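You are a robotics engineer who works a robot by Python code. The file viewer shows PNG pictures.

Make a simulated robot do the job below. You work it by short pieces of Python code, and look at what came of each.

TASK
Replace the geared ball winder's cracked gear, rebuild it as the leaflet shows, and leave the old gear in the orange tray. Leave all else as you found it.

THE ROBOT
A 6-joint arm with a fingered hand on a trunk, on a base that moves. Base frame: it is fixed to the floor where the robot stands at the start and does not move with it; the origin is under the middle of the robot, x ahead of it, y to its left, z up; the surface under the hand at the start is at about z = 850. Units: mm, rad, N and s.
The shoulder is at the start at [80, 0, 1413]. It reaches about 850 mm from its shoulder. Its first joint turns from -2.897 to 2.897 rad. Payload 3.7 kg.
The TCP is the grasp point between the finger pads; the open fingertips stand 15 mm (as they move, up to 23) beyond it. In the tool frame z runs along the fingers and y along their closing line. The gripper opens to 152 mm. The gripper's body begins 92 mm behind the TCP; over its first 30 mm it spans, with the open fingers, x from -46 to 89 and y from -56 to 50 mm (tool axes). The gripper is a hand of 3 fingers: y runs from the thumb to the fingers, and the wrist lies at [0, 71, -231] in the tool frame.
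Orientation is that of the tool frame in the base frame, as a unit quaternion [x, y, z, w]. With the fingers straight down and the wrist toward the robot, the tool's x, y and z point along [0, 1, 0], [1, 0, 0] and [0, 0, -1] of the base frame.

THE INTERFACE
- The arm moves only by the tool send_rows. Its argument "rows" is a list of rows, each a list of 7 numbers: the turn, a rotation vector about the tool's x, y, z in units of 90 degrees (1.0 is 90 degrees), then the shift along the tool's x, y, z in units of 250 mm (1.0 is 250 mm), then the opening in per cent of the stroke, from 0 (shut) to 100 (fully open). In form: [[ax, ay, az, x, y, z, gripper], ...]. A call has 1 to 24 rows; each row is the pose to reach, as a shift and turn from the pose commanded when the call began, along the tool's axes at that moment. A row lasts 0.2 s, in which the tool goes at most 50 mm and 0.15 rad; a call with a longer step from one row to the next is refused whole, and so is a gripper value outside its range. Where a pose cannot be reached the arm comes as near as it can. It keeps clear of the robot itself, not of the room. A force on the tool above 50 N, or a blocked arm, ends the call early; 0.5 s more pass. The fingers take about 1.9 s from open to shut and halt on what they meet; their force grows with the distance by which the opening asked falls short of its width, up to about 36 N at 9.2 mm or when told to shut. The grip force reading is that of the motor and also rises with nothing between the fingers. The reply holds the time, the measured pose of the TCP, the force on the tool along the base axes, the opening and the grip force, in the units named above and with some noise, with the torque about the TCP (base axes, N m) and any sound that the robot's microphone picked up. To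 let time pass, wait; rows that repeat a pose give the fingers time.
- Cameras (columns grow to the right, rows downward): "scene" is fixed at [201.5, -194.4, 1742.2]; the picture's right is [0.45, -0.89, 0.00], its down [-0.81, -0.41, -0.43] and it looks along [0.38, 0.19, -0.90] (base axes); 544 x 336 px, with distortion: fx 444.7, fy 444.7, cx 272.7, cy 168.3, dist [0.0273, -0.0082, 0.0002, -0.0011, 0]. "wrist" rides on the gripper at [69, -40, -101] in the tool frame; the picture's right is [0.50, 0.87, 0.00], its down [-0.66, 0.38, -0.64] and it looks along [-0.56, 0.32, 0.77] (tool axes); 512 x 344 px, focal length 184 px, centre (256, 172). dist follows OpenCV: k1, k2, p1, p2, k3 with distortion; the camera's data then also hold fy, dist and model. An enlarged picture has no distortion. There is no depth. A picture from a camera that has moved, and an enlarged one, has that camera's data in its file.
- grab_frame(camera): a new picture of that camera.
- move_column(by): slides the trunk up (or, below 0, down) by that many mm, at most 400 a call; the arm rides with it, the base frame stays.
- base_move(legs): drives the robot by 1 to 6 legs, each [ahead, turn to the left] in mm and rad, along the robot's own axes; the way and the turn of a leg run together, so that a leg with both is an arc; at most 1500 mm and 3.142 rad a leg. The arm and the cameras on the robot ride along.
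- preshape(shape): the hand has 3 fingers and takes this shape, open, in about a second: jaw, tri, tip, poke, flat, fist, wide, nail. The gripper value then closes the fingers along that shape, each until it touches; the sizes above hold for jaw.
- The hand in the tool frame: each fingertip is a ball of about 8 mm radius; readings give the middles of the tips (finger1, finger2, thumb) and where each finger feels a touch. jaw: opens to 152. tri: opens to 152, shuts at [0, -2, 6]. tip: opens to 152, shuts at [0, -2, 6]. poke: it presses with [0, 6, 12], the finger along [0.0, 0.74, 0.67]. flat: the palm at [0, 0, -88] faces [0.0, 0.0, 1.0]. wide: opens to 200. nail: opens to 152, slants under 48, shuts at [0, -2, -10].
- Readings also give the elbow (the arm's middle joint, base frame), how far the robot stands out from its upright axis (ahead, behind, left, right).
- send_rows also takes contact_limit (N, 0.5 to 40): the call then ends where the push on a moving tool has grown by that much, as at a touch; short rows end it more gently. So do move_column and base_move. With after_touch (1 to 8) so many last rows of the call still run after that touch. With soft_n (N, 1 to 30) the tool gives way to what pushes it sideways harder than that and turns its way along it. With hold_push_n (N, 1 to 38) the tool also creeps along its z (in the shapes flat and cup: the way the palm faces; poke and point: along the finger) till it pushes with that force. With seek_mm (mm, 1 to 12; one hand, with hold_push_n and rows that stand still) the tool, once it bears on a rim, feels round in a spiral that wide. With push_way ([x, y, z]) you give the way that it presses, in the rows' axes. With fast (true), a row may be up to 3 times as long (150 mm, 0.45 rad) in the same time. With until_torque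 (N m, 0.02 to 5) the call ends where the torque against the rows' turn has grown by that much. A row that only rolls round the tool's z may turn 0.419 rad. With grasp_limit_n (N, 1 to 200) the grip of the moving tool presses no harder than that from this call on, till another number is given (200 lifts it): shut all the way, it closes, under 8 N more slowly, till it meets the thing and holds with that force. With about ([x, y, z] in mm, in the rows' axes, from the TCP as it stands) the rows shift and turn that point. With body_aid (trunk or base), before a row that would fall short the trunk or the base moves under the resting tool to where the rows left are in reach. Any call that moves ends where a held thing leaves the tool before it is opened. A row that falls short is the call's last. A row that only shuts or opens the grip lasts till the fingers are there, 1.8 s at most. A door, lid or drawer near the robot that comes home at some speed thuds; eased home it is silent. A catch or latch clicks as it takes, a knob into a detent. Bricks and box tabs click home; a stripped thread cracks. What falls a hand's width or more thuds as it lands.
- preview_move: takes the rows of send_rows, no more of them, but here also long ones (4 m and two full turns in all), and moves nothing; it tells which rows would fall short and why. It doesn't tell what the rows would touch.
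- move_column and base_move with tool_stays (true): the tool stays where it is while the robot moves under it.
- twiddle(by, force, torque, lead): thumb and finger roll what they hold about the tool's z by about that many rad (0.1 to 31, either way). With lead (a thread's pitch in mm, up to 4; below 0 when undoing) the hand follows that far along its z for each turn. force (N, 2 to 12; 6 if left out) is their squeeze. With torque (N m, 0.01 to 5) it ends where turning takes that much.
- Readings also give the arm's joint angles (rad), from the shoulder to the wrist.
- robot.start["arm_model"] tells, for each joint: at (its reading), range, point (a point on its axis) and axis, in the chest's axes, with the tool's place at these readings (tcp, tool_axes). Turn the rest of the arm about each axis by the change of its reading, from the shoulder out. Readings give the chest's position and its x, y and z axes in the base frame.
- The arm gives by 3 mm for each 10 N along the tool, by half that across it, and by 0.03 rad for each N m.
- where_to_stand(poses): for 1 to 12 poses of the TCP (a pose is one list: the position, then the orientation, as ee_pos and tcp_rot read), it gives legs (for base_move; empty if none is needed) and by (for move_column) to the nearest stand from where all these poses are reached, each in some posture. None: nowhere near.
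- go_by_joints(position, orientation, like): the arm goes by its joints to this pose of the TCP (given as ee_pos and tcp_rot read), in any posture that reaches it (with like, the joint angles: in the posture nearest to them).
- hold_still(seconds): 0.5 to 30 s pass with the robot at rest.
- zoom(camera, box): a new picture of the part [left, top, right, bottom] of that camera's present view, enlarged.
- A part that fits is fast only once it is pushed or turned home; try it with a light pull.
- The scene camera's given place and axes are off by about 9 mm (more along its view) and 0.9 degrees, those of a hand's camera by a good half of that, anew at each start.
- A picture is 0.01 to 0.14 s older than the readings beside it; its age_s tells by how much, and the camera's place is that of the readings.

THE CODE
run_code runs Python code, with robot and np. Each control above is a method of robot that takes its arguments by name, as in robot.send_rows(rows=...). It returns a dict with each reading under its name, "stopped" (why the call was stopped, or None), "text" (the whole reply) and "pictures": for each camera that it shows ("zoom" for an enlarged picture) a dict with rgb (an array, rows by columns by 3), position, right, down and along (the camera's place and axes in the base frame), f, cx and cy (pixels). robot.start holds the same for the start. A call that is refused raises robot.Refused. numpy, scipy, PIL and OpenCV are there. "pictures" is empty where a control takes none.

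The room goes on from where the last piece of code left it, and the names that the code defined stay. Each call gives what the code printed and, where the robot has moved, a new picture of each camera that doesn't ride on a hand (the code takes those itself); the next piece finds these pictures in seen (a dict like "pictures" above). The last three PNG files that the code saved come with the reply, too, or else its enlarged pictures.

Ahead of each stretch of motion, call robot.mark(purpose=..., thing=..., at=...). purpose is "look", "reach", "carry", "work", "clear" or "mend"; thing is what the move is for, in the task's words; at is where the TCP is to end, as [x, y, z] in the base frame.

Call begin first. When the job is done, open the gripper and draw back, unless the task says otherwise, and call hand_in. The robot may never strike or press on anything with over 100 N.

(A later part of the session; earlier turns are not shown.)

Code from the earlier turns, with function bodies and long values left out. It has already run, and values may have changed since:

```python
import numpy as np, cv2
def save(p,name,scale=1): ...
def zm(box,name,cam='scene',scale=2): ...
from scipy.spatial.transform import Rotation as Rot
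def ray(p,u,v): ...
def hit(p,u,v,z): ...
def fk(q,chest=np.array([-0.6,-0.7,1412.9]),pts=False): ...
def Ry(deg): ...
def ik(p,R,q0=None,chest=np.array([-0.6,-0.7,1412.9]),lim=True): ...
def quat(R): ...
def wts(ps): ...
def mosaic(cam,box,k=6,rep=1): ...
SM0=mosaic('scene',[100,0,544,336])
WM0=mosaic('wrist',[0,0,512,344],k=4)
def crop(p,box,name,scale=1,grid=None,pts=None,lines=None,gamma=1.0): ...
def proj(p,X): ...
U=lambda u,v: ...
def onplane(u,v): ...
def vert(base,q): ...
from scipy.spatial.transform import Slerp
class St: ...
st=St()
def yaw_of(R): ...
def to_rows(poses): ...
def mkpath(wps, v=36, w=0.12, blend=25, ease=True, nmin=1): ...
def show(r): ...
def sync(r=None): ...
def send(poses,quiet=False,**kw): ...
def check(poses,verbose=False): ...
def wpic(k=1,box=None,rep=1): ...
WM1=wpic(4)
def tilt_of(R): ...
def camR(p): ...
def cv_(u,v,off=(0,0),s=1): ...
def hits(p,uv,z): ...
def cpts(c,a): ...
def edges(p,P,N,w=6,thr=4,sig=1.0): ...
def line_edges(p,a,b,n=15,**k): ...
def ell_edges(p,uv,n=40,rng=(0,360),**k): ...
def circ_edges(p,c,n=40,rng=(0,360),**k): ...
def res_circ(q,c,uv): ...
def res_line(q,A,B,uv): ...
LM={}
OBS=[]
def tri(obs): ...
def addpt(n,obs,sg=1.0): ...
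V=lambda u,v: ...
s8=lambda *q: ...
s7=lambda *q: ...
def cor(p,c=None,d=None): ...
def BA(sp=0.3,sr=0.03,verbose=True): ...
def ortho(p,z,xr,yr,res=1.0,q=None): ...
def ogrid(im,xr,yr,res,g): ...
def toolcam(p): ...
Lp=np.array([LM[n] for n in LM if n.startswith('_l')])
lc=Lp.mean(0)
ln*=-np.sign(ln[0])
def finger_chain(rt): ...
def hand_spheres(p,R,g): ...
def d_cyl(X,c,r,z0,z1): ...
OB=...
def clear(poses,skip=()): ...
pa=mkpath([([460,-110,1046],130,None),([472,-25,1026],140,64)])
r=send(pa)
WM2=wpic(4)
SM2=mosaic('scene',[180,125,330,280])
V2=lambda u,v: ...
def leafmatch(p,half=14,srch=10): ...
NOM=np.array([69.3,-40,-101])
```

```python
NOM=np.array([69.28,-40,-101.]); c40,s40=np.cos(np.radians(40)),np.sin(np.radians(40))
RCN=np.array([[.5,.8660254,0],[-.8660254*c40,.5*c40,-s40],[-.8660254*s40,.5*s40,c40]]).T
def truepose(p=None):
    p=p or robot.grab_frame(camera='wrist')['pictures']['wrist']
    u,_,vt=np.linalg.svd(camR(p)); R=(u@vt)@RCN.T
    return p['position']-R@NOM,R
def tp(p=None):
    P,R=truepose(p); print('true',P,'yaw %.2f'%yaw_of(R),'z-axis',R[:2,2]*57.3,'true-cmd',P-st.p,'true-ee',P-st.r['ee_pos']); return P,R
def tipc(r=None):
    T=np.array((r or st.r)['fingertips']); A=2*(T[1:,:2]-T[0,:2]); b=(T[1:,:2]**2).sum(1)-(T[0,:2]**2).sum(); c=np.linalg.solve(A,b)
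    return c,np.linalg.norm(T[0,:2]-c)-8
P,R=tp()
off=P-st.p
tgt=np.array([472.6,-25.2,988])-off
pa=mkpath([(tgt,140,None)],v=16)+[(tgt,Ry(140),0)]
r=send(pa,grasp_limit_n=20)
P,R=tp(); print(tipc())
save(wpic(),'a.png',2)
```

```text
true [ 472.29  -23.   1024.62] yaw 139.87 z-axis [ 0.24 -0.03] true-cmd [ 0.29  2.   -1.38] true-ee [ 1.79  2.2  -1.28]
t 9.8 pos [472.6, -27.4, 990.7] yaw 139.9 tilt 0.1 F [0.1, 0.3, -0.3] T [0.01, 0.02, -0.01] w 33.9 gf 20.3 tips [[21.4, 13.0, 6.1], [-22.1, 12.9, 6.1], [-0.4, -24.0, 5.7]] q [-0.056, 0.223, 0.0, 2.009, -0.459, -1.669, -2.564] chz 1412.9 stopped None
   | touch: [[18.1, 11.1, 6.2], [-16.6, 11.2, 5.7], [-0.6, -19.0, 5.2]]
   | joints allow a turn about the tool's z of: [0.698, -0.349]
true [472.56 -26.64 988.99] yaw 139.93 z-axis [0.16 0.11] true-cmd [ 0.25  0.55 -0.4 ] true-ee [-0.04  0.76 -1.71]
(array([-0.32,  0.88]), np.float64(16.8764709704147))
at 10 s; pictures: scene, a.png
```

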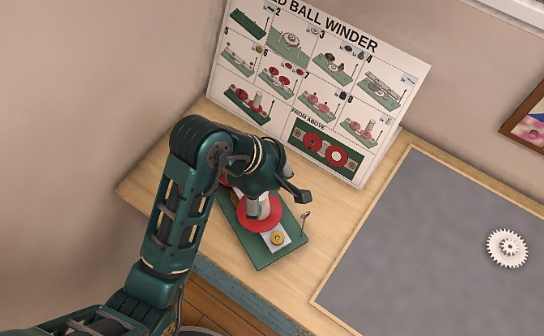

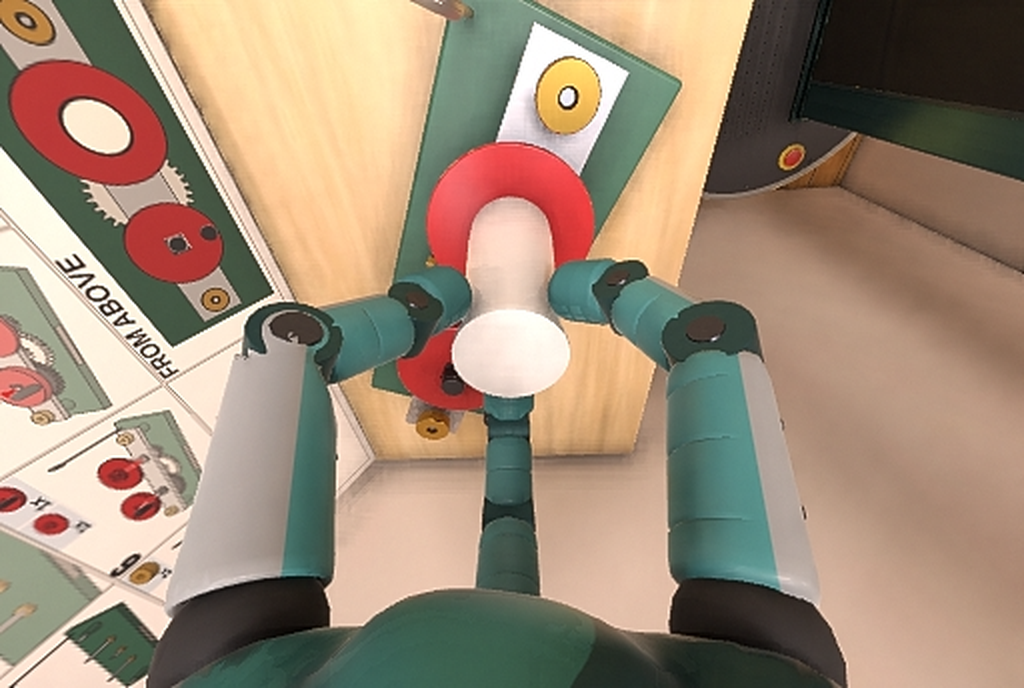

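```python
GR={'cone':(P.copy(),R.copy(),np.array(r['fingertips']))}
WM3=wpic(3,[140,0,400,250]); WM3['key']='w3'
robot.mark(purpose='work',thing='pull the cone off its disc',at=[472.5,-26.5,1016])
def line(d,n,g=None,dyaw=0):
    return [(st.p+np.array(d,float)*(i+1)/n,Rot.from_euler('z',dyaw*(i+1)/n,degrees=True).as_matrix()@st.R,st.g if g is None else g) for i in range(n)]
r=send(line([0,0,27],6),contact_limit=16)
P,R=tp(); save(wpic(),'a.png',2)
```

```text
t 11.4 pos [472.1, -27.2, 1016.9] yaw 139.9 tilt 0.3 F [0.0, -0.7, -0.6] T [-0.01, 0.01, 0.01] w 33.9 gf 20.1 tips [[21.4, 13.0, 6.1], [-22.1, 12.9, 6.1], [-0.4, -24.0, 5.7]] q [-0.051, 0.269, 0.0, 2.059, -0.463, -1.754, -2.611] chz 1412.9 stopped None
   | touch: [[17.8, 11.1, 5.9], [-17.4, 10.3, 6.2], [-0.1, -18.5, 6.0]]
   | joints allow a turn about the tool's z of: [0.524, -0.349]
true [ 473.08  -27.41 1017.08] yaw 139.93 z-axis [0.22 0.02] true-cmd [ 0.77 -0.21  0.69] true-ee [ 0.98 -0.21  0.18]
at 11 s; pictures: scene, a.png
```

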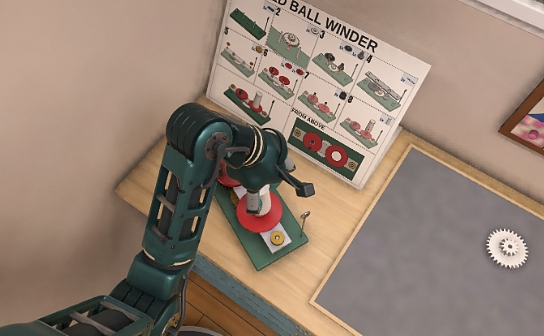

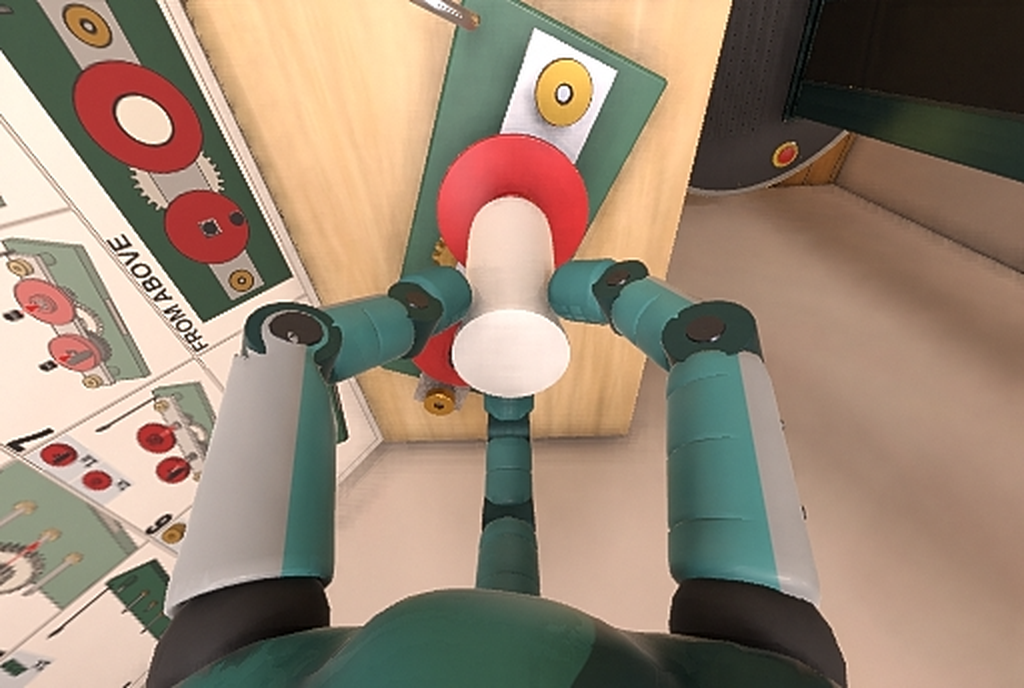

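```python
robot.mark(purpose='carry',thing='the cone, to a free spot on the table',at=[585,-118,938])
pa=mkpath([([480,-29,1028],140,None),([560,-62,1022],138,None),([585,-118,985],135,None),([585,-118,951],135,None)],v=34,blend=18)
check(pa); clear(pa)
r=send(pa)
r=send(line([0,0,-20],7),contact_limit=2.5)
P,R=tp(); save(wpic(),'a.png',2)
```

```text
rows 8 ik err 0.0 q5min -1.77 q6min -2.62 q3min 1.36
every row is in reach
fingertips at the last pose, as now bent (base frame): [[561.0, -124.0, 945.0], [592.0, -93.0, 945.0], [602.0, -135.0, 945.0]]
clear {'guide': 50}
t 13.5 pos [583.9, -117.8, 950.6] yaw 135.2 tilt 0.1 F [0.6, -0.1, -0.6] T [-0.01, -0.04, 0.0] w 34.7 gf 19.9 tips [[21.4, 13.0, 6.1], [-22.1, 12.9, 6.1], [-0.4, -24.0, 5.7]] q [0.147, 0.518, 0.0, 1.365, -0.408, -1.312, -2.517] chz 1412.9 stopped None
   | touch: [[17.1, 10.9, 6.4], [-16.9, 10.9, 5.8], [-0.6, -19.0, 6.0]]
   | joints allow a turn about the tool's z of: [1.571, -0.349]
t 15.5 pos [584.4, -116.6, 934.7] yaw 135.2 tilt 0.1 F [-0.4, -0.8, 0.9] T [0.0, -0.02, 0.0] w 34.7 gf 19.8 tips [[21.4, 13.0, 6.1], [-22.1, 12.9, 6.1], [-0.4, -24.0, 5.7]] q [0.147, 0.513, 0.0, 1.312, -0.414, -1.258, -2.494] chz 1412.9 stopped stopped in row 7: the force on the tool changed by as much as was asked; the commanded pose now lies on the row's line, as far along as the tool got
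   | touch: [[17.0, 10.6, 5.7], [-17.1, 11.5, 6.5], [0.7, -18.4, 5.7]]
   | joints allow a turn about the tool's z of: [1.396, -0.349]
   | stopped in row 7: the force on the tool changed by as much as was asked; the commanded pose now lies on the row's line, as far along as the tool got
true [ 585.76 -116.87  933.92] yaw 135.16 z-axis [-0.01 -0.06] true-cmd [ 1.36 -0.27 -0.78] true-ee [ 1.36 -0.27 -0.78]
at 16 s; pictures: scene, a.png
```

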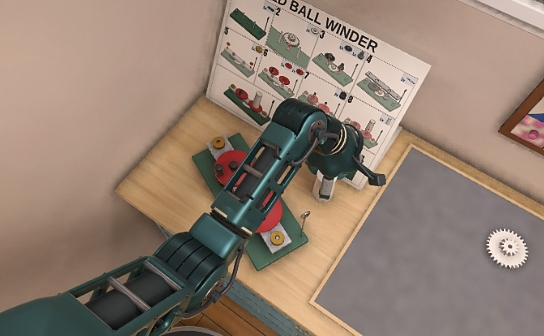

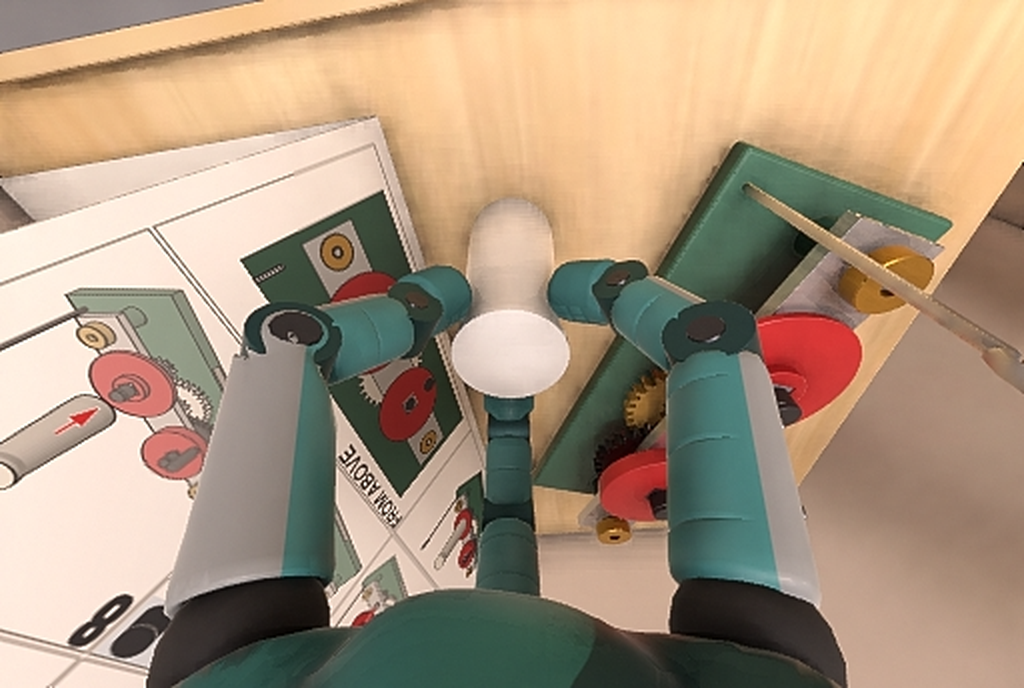

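```python
import re
def send(poses,quiet=False,**kw):
    for i in range(0,len(poses),24):
        ch=poses[i:i+24]; p0,R0_=st.p.copy(),st.R.copy()
        r=robot.send_rows(rows=to_rows(ch),**kw); st.r=r; st.log.append(r)
        st.p,st.R,st.g=np.array(ch[-1][0],float),ch[-1][1],ch[-1][2]
        if r['stopped']:
            m=re.search(r'row (\d+)',r['stopped']); k=int(m.group(1))-1 if m else len(ch)-1
            na=kw.get('after_touch',0); body=ch[:len(ch)-na]
            Ps=[p0]+[np.array(c[0],float) for c in body]; Rs=[R0_]+[c[1] for c in body]
            if na and k<len(body):
                st.p=np.array(r['ee_pos'],float)
            elif 'lies on the row' in r['stopped']:
                e=np.array(r['ee_pos']); Rm=Rot.from_quat(r['tcp_rot']); best=None
                for j in range(len(Ps)-1):
                    sl=Slerp([0,1],Rot.from_matrix([Rs[j],Rs[j+1]]))
                    for t in np.linspace(0,1,21):
                        pp=Ps[j]*(1-t)+Ps[j+1]*t; c=np.linalg.norm(pp-e)**2+(100*(sl(t).inv()*Rm).magnitude())**2
                        if best is None or c<best[0]: best=(c,pp,sl(t).as_matrix())
                st.p,st.R=best[1],best[2]; st.g=ch[min(k,len(ch)-1)][2]
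            else: sync(r)
        if 'hold_push_n' in kw or 'soft_n' in kw: st.p=np.array(r['ee_pos'],float)
        if not quiet or r['stopped']: show(r)
        if r['stopped']: break
    return r
def show(r):
    R=Rot.from_quat(r['tcp_rot']).as_matrix()
    print('t',r['time'],'pos',r['ee_pos'],'yaw %.1f'%yaw_of(R),'F',r['wrist_force'],'T',r['ft_torque'],'w',r['grip_width'],'gf',r['gripper_force'],'tips',r['fingertips'],'q',r['joint angles'][3:],'chz',r['chest position'][2])
    known={'time','ee_pos','tcp_rot','wrist_force','ft_torque','grip_width','gripper_force','shape','fingertips','joint angles','elbow','trunk travel left (down, up)','robot x, y, heading','stands out','chest position','chest axes'}
    for l in r['text'].split('\n'):
        if l.split(':')[0] not in known and l.strip() and not l.startswith('joints allow'): print('   |',l)
st.p=np.array([585,-118,934.5]); st.R=Ry(135)
PL={'cone':(P.copy(),R.copy())}
WM4=wpic(4); WM4['key']='w4'
def toolcam(p):
    q=cor(p); P,R=truepose(p); q=dict(q)
    q.update(position=R.T@(q['position']-P),right=R.T@q['right'],down=R.T@q['down'],along=R.T@q['along']); return q
def ball(q,c,r=8):
    d=c-q['position']; L=np.linalg.norm(d); d/=L; a=np.cross(d,[0,0,1.]); a/=np.linalg.norm(a); b=np.cross(d,a); t=np.linspace(0,2*np.pi,40)
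    return proj(q,c-d*r*r/L+r*np.sqrt(1-r*r/L/L)*(np.cos(t)[:,None]*a+np.sin(t)[:,None]*b))
crop(WM2,[600,420,1440,900],'a.png',1.6,lines=[ball(toolcam(WM2),c) for c in WM2['tips']])
crop(WM0,[300,300,1750,1000],'b.png',1,lines=[ball(toolcam(WM0),np.array(c)) for c in robot.start['fingertips']])
q=cor(WM4); crop(WM4,[1000,200,2048,1200],'c.png',1.2,grid=100,pts=proj(q,np.array([LM[n][:3] for n in ('brBr','brBl','nutB','nutA','rodbase')])))
```

```text
at 16 s; pictures: a.png, b.png, c.png
```

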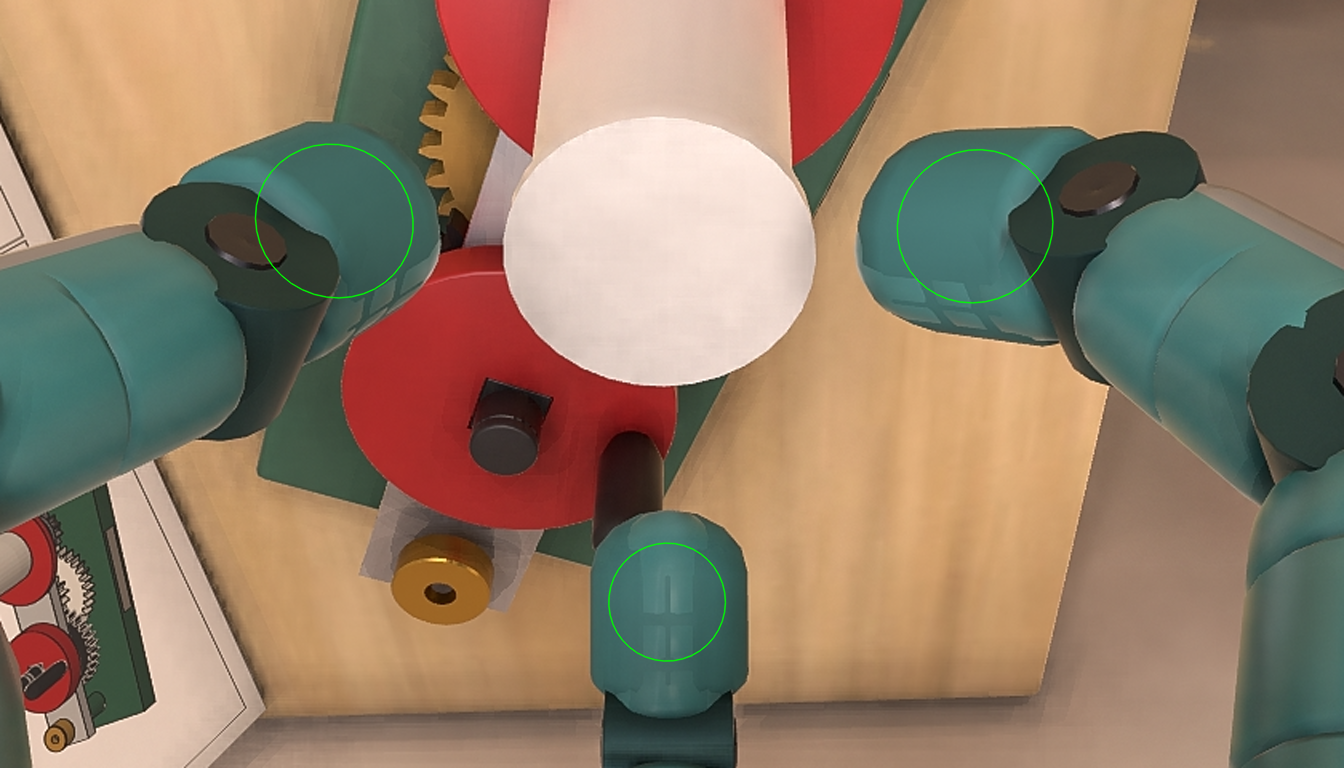

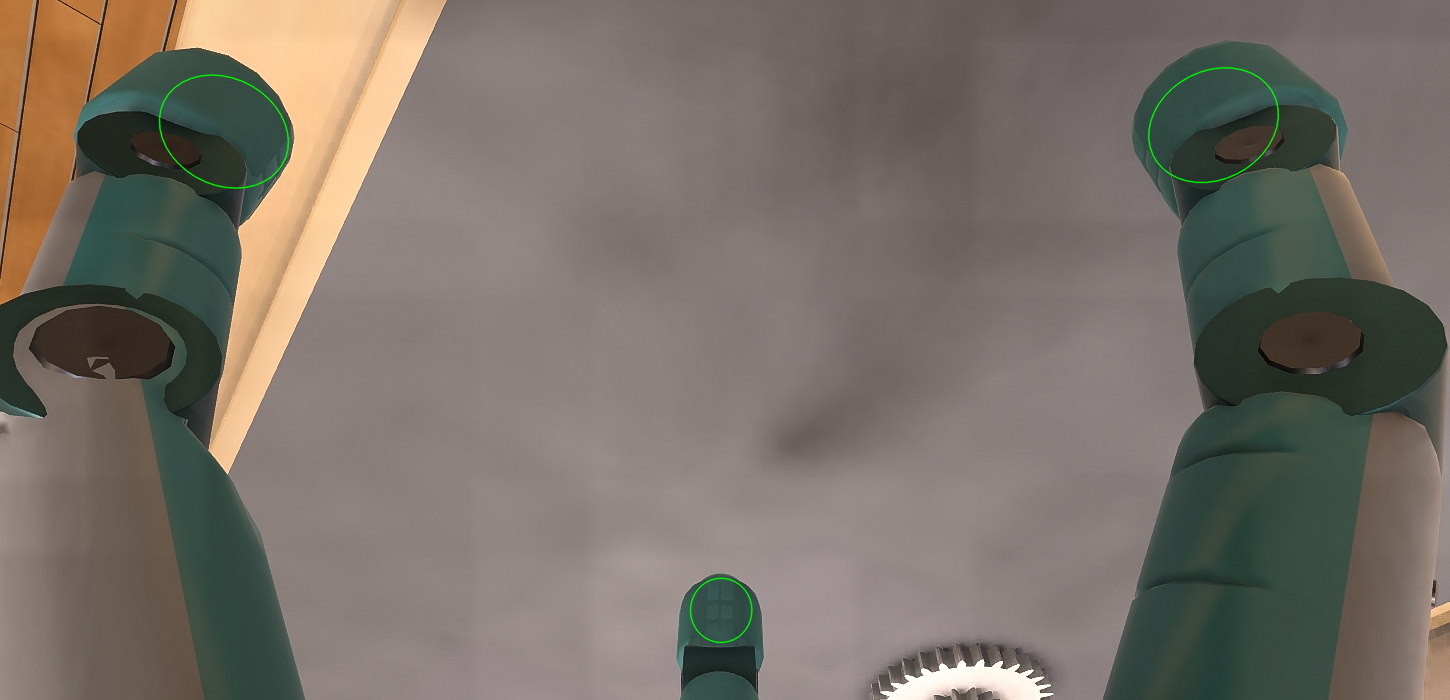

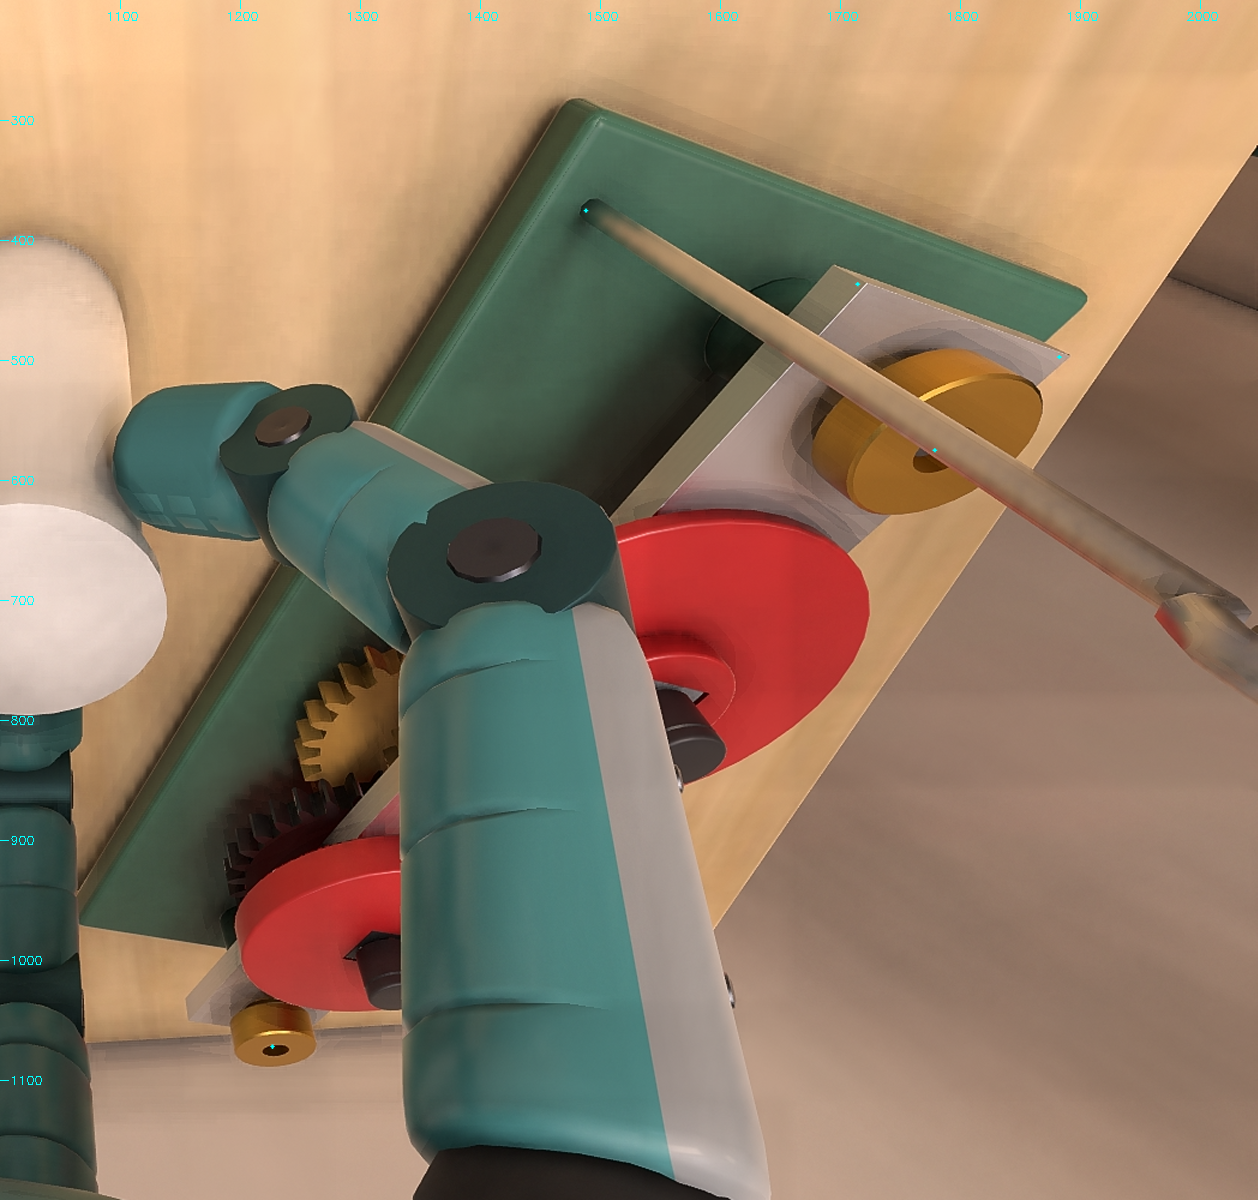

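```python
V4=lambda u,v:cv_(u,v,(1000,200),1.2)
for n,uv in dict(brBr=(866,284),brBl=(1069,355),nutA=(275,1050),brAr=(189,1019)).items(): addpt(n,[(WM4,V4(*uv))])
addpt('rodbase',[(WM4,V4(593,210))],2)
print(leafmatch(WM4,srch=16))
BA(sp=0.15,sr=0.02)
P0=LM['brBr'].copy(); q=cor(WM4); o,d=ray(q,*V4(834,265)); t=((P0-o)[:2]@d[:2])/(d[:2]@d[:2]); print('bridge bottom',o+t*d)
```

```text
16
cost 38.3 n 683
scene [ 1.33 -2.63 13.01  0.52 -0.13 -0.34  0.84] [1.28 1.87 6.67 0.07 0.08 0.07 0.68]
wrist [ 2.58 -1.4  -4.5  -0.08 -0.36  0.21 -0.22] [0.18 2.45 2.94 0.04 0.05 0.06 0.14]
w0 [-0.03  0.01  0.06  0.01 -0.   -0.01]
w1 [ 0.09  0.1   0.13  0.01 -0.02  0.01]
w2 [-0.03 -0.12  0.18 -0.01 -0.01  0.01]
w4 [-0.04  0.01 -0.36 -0.01  0.02 -0.02]
brBr [ 446.64 -109.83  897.24] [0.21 0.22 3.82]
brBl [409.45 -86.72 897.24] [0.23 0.25 3.82]
brAr [591.46 122.72 897.26] [0.5  0.63 3.82]
brBl_bot [409.25 -87.66 890.96] [0.39 0.6  3.96]
rodbase [ 473.82 -118.71  864.55] [0.33 0.35 3.87]
eye [ 473.68 -119.19  988.64] [0.55 0.7  3.92]
nutB [436.99 -83.79 911.25] [0.24 0.28 3.85]
nutA [563.86 119.74 911.7 ] [0.48 0.65 3.84]
leafR [ 627.19 -186.66  849.06] [1.45 0.57 4.52]
gear [ 640.25 -488.79  875.65] [0.84 0.63 3.89]
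cone [472.57 -26.55 999.38  20.  ] [0.24 0.35 3.82 0.05]
mFL [ 373.35 -194.7   855.84] [0.15 0.18 3.82]
mBL [ 775.04 -246.52  855.82] [0.63 0.46 3.82]
mFR [ 301.3  -750.    855.84] [0.82 1.   3.83]
mBR [ 703.58 -800.    855.85] [1.31 1.   3.83]
spool [472.77 -26.41 900.43  45.15] [0.32 0.38 3.95 0.17]
crank [528.35  62.53 910.15  39.77] [0.44 0.57 3.89 0.15]
capA [528.45  62.87 923.3    7.92] [0.5  0.65 3.91 0.16]
bridge bottom [ 446.45 -110.08  889.75]
at 16 s; pictures: none, as the robot has not moved
```

```python
OB['cone']=lambda X:d_cyl(X,(585.5,-116.5),22,840,946)
robot.mark(purpose='clear',thing='the cone',at=[585,-118,970])
r=send([(st.p,st.R,56)]+line([0,0,20],2,g=56),quiet=True)
robot.mark(purpose='reach',thing='the black cap on the crank',at=[528.4,63,925])
pa=mkpath([([583,-110,978],136,56),([535,45,972],143,34),([528.4,63,950],144,30)],v=36,blend=15)
check(pa); clear(pa)
r=send(pa); P,R=tp()
WM5=wpic(5,[150,0,370,260]); WM5['key']='w5'
q=cor(WM5); a=np.linspace(0,2*np.pi,60)
crop(WM5,[0,0,1100,1300],'a.png',1,grid=100,lines=[proj(q,cpts(LM[n],a)) for n in ('capA','crank','spool')])
```

```text
rows 8 ik err 0.0 q5min -1.55 q6min -2.54 q3min 1.41
every row is in reach
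fingertips at the last pose, as now bent (base frame): [[495.0, 48.0, 944.0], [532.0, 99.0, 944.0], [558.0, 42.0, 944.0]]
clear {'guide': 32, 'cone': 10}
t 19.4 pos [529.3, 62.6, 950.2] yaw 143.9 F [-0.4, -0.7, 0.3] T [0.01, -0.04, 0.01] w 29.9 gf 0.0 tips [[15.6, 8.0, 4.2], [-15.4, 8.9, 4.7], [-0.2, -22.4, 5.3]] q [1.635, -0.527, -1.515, -2.353] chz 1412.9
true [529.54  63.14 950.99] yaw 143.97 z-axis [ 0.02 -0.01] true-cmd [1.14 0.14 0.99] true-ee [0.24 0.54 0.79]
at 19 s; pictures: scene, a.png
```

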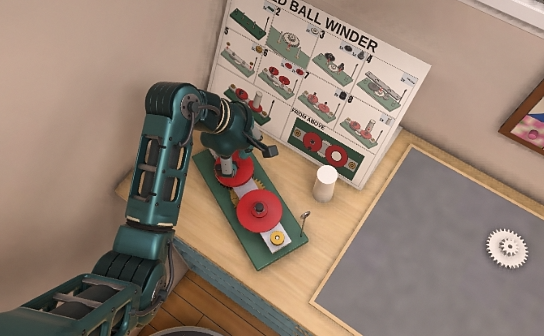

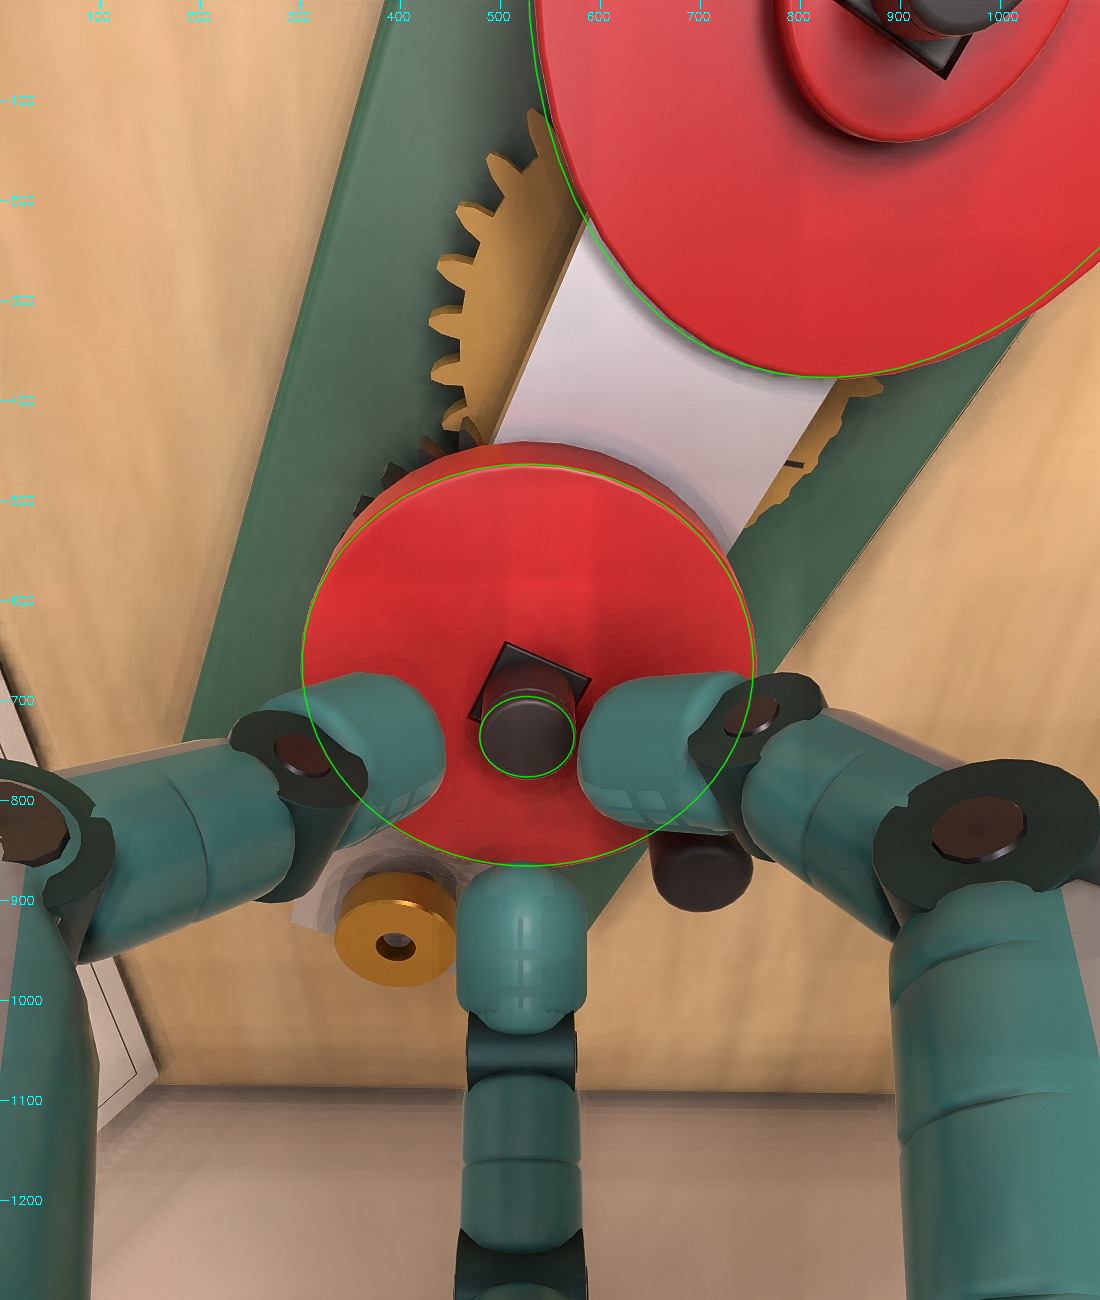

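```python
OBS.append((WM5,'circ','crank',circ_edges(WM5,LM['crank'],w=3),2)); OBS.append((WM5,'circ','capA',circ_edges(WM5,LM['capA'],w=3,thr=2,n=20),2)); addpt('nutA',[(WM5,(395.5,946.5))])
t0=st.p+np.array([528.45-P[0],62.9-P[1],0]); 
pa=[(t0+[0,0,-5],st.R,37),(t0+[0,0,-10],st.R,37),(t0+[0,0,-15],st.R,37)]+[(t0+[0,0,-z],st.R,37) for z in (19,22,24.5,27,29.5,32,34)]
r=send(pa,contact_limit=2.0); P,R=tp()
WM6=wpic(5,[190,70,330,210]); crop(WM6,[0,0,700,700],'a.png',1.3)
```

```text
t 21.3 pos [527.3, 63.0, 927.3] yaw 143.9 F [0.7, 0.9, -0.5] T [-0.01, 0.0, 0.0] w 36.6 gf 0.2 tips [[23.5, 13.3, 6.5], [-23.1, 12.6, 5.6], [-0.2, -27.4, 6.7]] q [1.581, -0.529, -1.45, -2.313] chz 1412.9
   | stopped in row 7: the force on the tool changed by as much as was asked; the commanded pose now lies on the row's line, as far along as the tool got
true [529.06  64.14 926.9 ] yaw 144.01 z-axis [ 0.12 -0.01] true-cmd [ 1.75  1.38 -0.35] true-ee [ 1.76  1.14 -0.4 ]
at 21 s; pictures: scene, a.png
```

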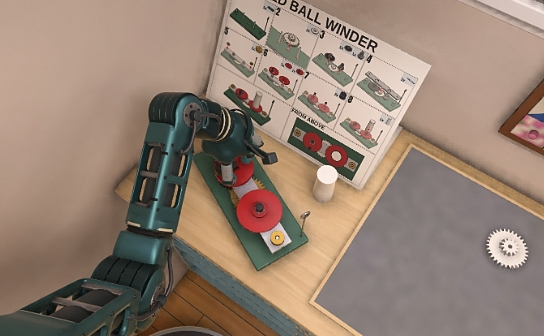

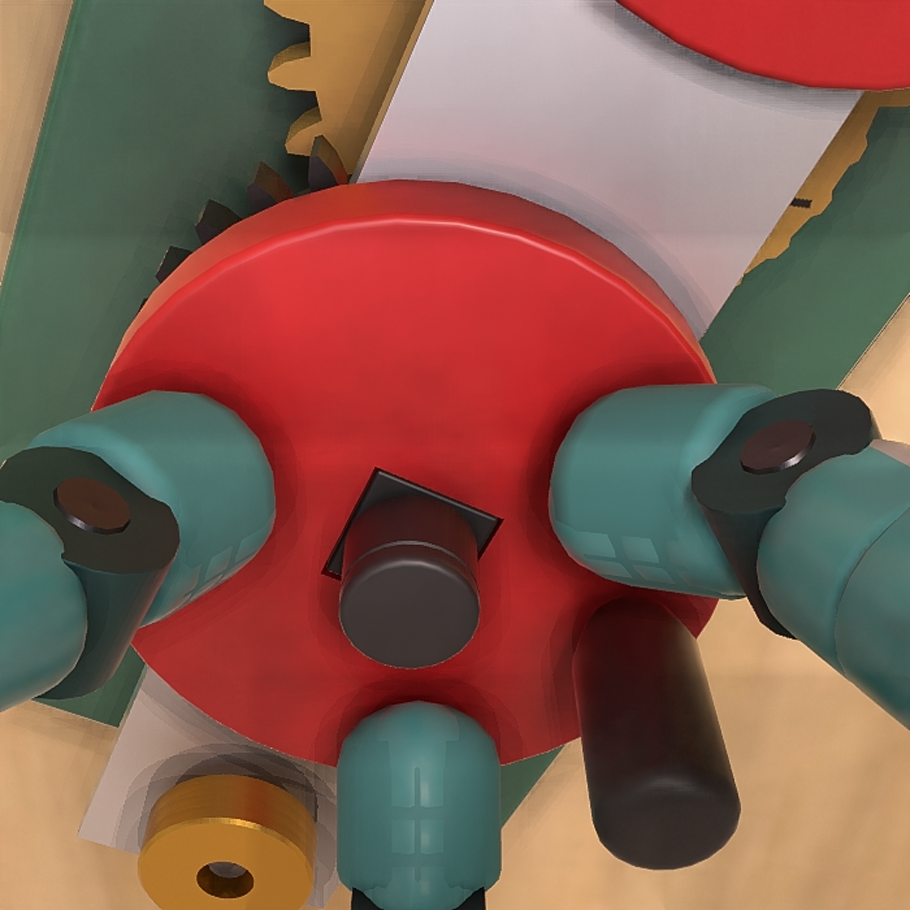

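```python
t0=st.p+np.array([-0.5,-1.0,0])
r=send([(t0,st.R,30),(t0,st.R,0)],grasp_limit_n=20); P,R=tp(); print(tipc())
WM6=wpic(5,[190,70,330,210]); crop(WM6,[0,0,700,700],'a.png',1.3)
```

```text
t 22.7 pos [527.0, 62.5, 926.9] yaw 143.8 F [-1.9, 0.8, -0.3] T [-0.01, -0.01, -0.02] w 24.8 gf 19.8 tips [[11.2, 6.1, 3.1], [-10.7, 5.9, 1.8], [-0.5, -14.4, 2.8]] q [1.58, -0.529, -1.449, -2.313] chz 1412.9
   | touch: [[7.3, 3.2, 2.6], [-6.5, 3.3, 2.0], [-0.2, -8.8, 3.5]]
true [528.79  63.59 926.47] yaw 143.98 z-axis [ 0.12 -0.04] true-cmd [ 1.98  1.83 -0.78] true-ee [ 1.79  1.09 -0.43]
(array([ 0.32, -1.28]), np.float64(5.148175947746989))
at 23 s; pictures: scene, a.png
```

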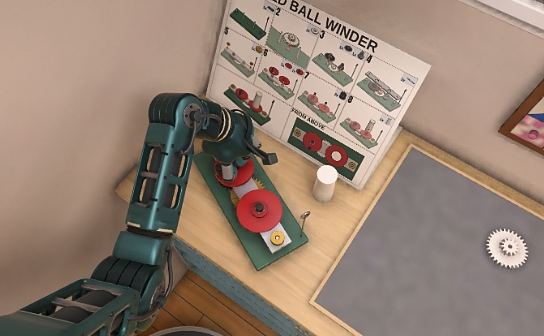

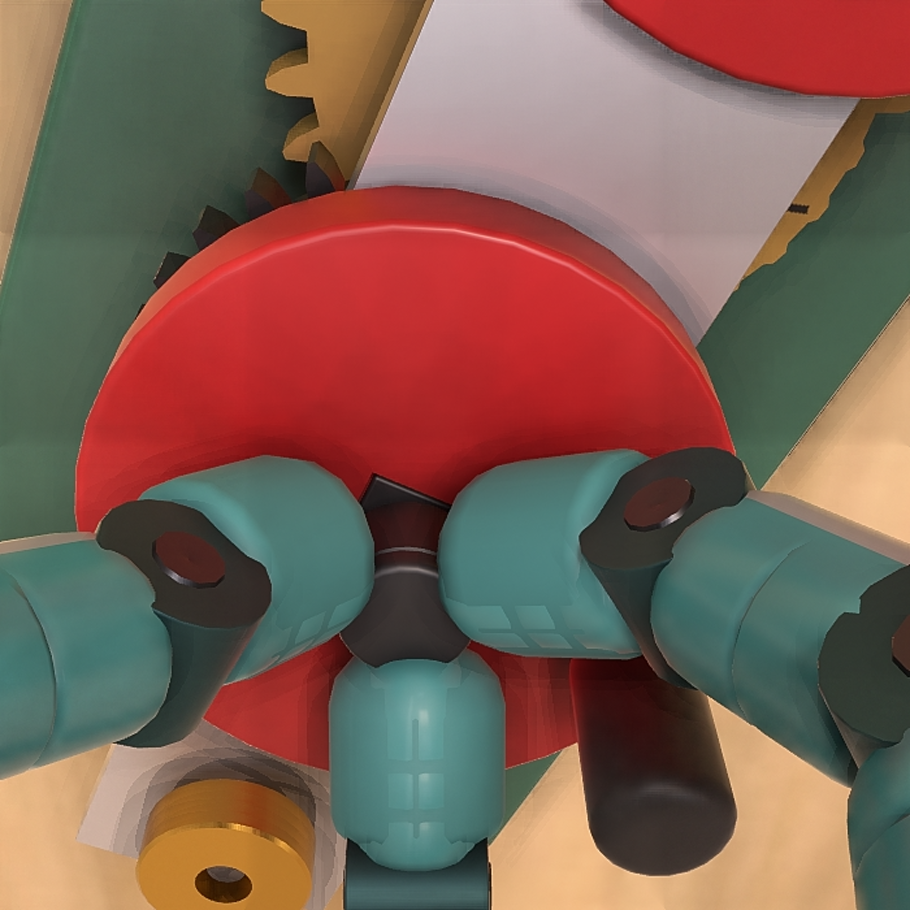

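```python
GR['capA']=(P.copy(),R.copy(),np.array(r['fingertips']))
robot.mark(purpose='work',thing='pull the black cap off the crank shaft',at=[528.5,63,945])
r=send(line([0,0,18],6),contact_limit=16)
P,R=tp(); WM7=wpic(5,[190,50,330,210]); crop(WM7,[0,0,700,800],'a.png',1.3)
```

```text
t 24.4 pos [527.0, 60.0, 946.4] yaw 143.9 F [0.1, -0.3, -0.2] T [0.0, -0.01, 0.02] w 19.8 gf 18.5 tips [[8.6, 4.8, 3.4], [-8.4, 5.2, 2.8], [0.1, -9.6, 1.6]] q [1.637, -0.525, -1.503, -2.349] chz 1412.9
   | touch: [[6.8, 2.7, 9.2], [-5.6, 3.7, 10.1], [-1.0, -8.5, 10.1]]
   | heard: pop
true [528.04  61.72 944.18] yaw 144.00 z-axis [ 0.1  -0.03] true-cmd [ 1.23 -0.05 -1.07] true-ee [ 1.04  1.72 -2.22]
at 24 s; pictures: scene, a.png
```

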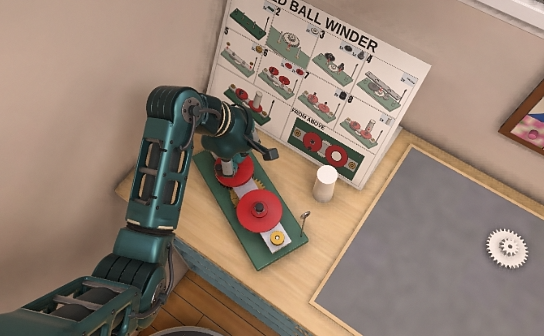

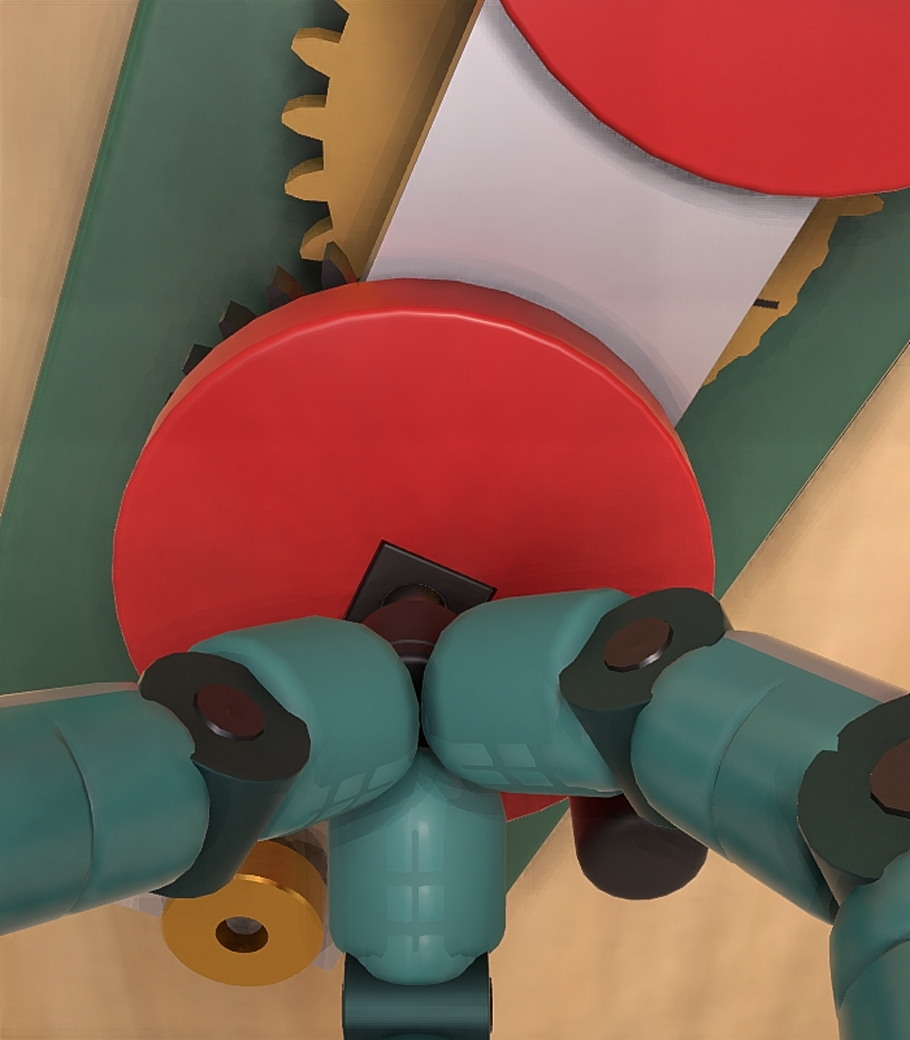

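```python
W8=wpic(6,[225,110,290,185],rep=2); crop(W8,[0,0,390,450],'a.png',2.4,gamma=0.55)
S8=mosaic('scene',[200,135,270,195]); crop(S8,[0,0,420,360],'b.png',2.5,gamma=0.6)
def zrim(p,uv,c,r_):
    # height at which the ray meets the near side of an upright cylinder
    o,d=ray(cor(p),*uv); a=d[:2]@d[:2]; b=2*(o[:2]-c)@d[:2]; cc=(o[:2]-c)@(o[:2]-c)-r_**2; t=(-b-np.sqrt(b*b-4*a*cc))/(2*a); return (o+t*d)[2]
c=LM['capA'][:2]
print('before: bottom,ring,top',[zrim(WM6,cv_(408,v,s=1.3),c,7.95) for v in (502,549,566)])
print('now: bottom,ring,top',[zrim(WM7,cv_(413,v,s=1.3),c,7.95) for v in (599,660,675)])
```

```text
before: bottom,ring,top [np.float64(911.3146222538974), np.float64(920.9490679751617), np.float64(924.1857372581728)]
now: bottom,ring,top [np.float64(918.4719162095548), np.float64(932.0532316542066), np.float64(935.1058169885818)]
at 24 s; pictures: a.png, b.png
```

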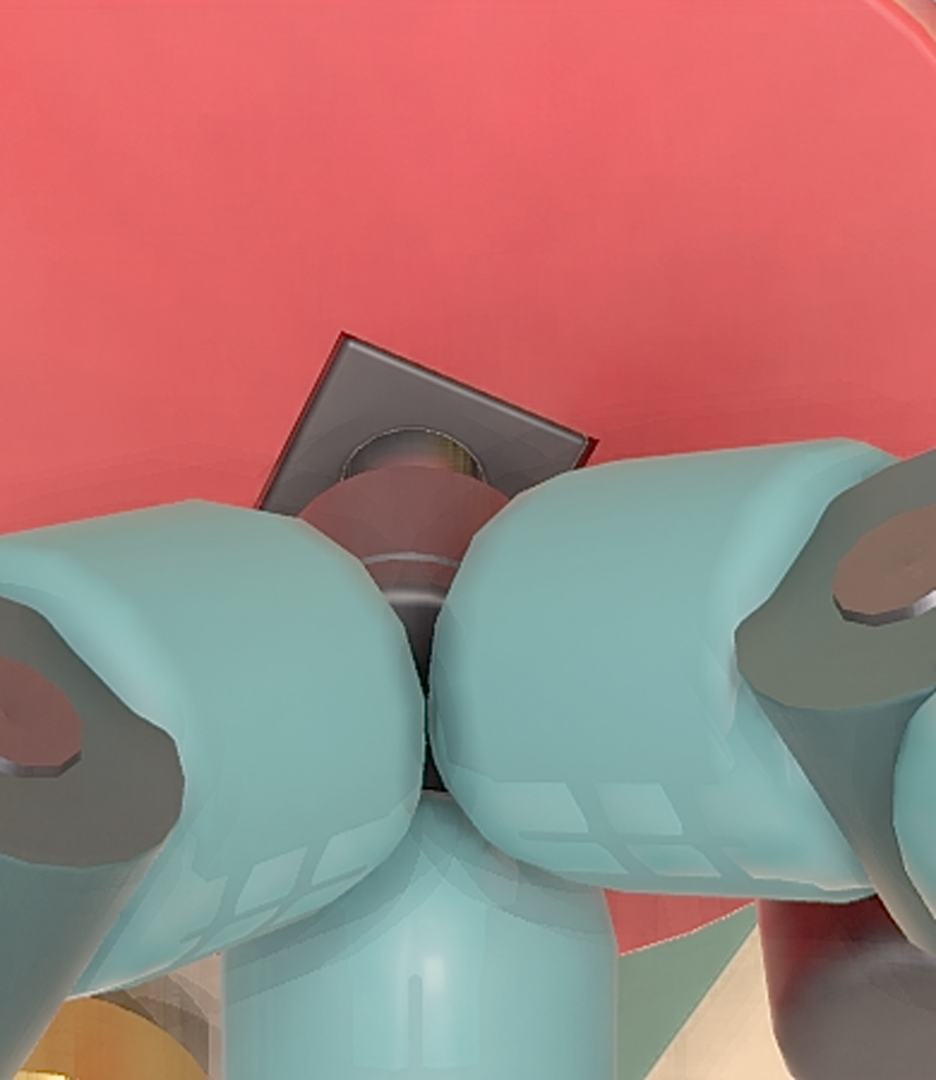

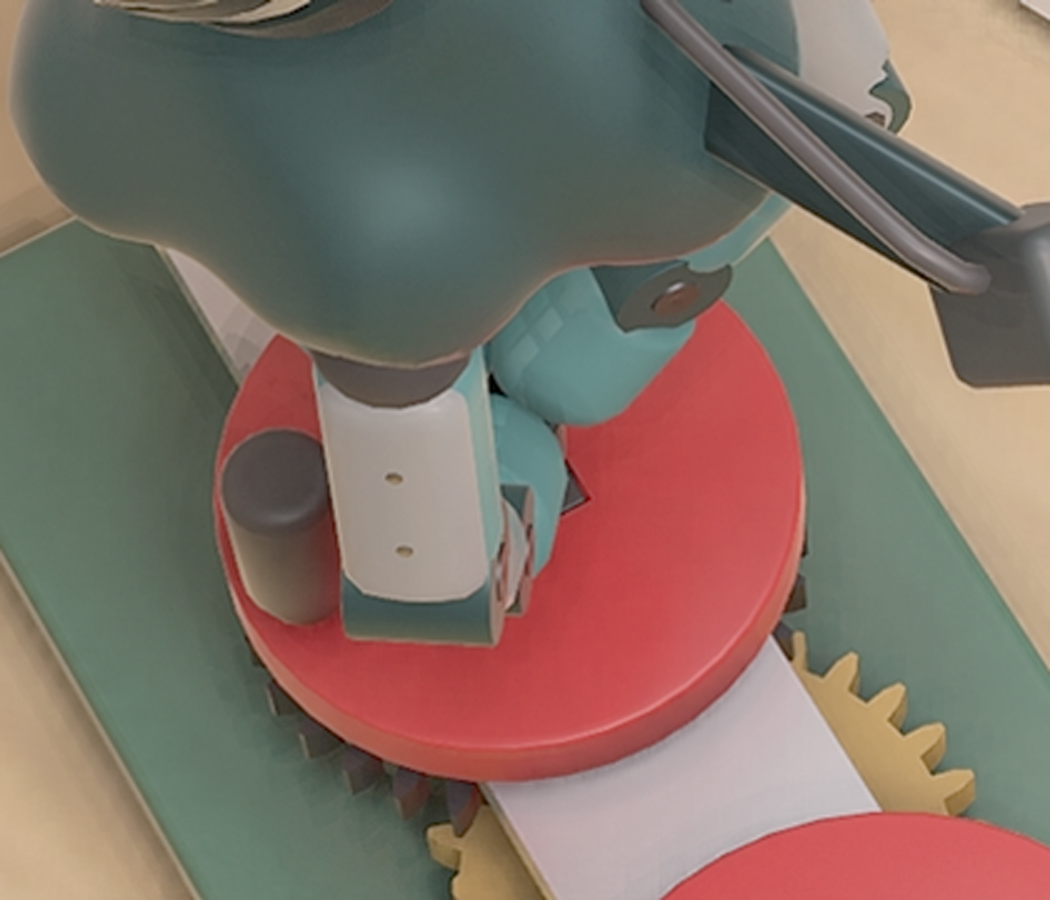

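```python
crop(WM5,[440,610,620,800],'a.png',5,gamma=0.45,grid=20)
q=cor(W8); a=np.linspace(0,2*np.pi,60)
crop(W8,[100,130,260,280],'b.png',6,gamma=0.55,grid=20,lines=[proj(q,cpts([528.45,62.9,910,4.2],a)),proj(q,cpts([528.45,62.9,919,8],a))])
r=robot.hold_still(seconds=0.5); st.r=r; show(r)
```

```text
t 24.9 pos [526.9, 60.1, 946.1] yaw 143.9 F [0.4, 0.7, -0.2] T [0.01, 0.0, -0.01] w 19.6 gf 19.5 tips [[8.6, 4.8, 3.4], [-8.2, 5.4, 1.9], [0.1, -9.6, 1.6]] q [1.637, -0.525, -1.503, -2.349] chz 1412.9
   | mean force: [-0.32, 0.15, 0.16]
   | touch: [[7.2, 3.2, 10.6], [-5.5, 2.8, 10.3], [-0.6, -7.9, 10.3]]
at 25 s; pictures: scene, a.png, b.png
```

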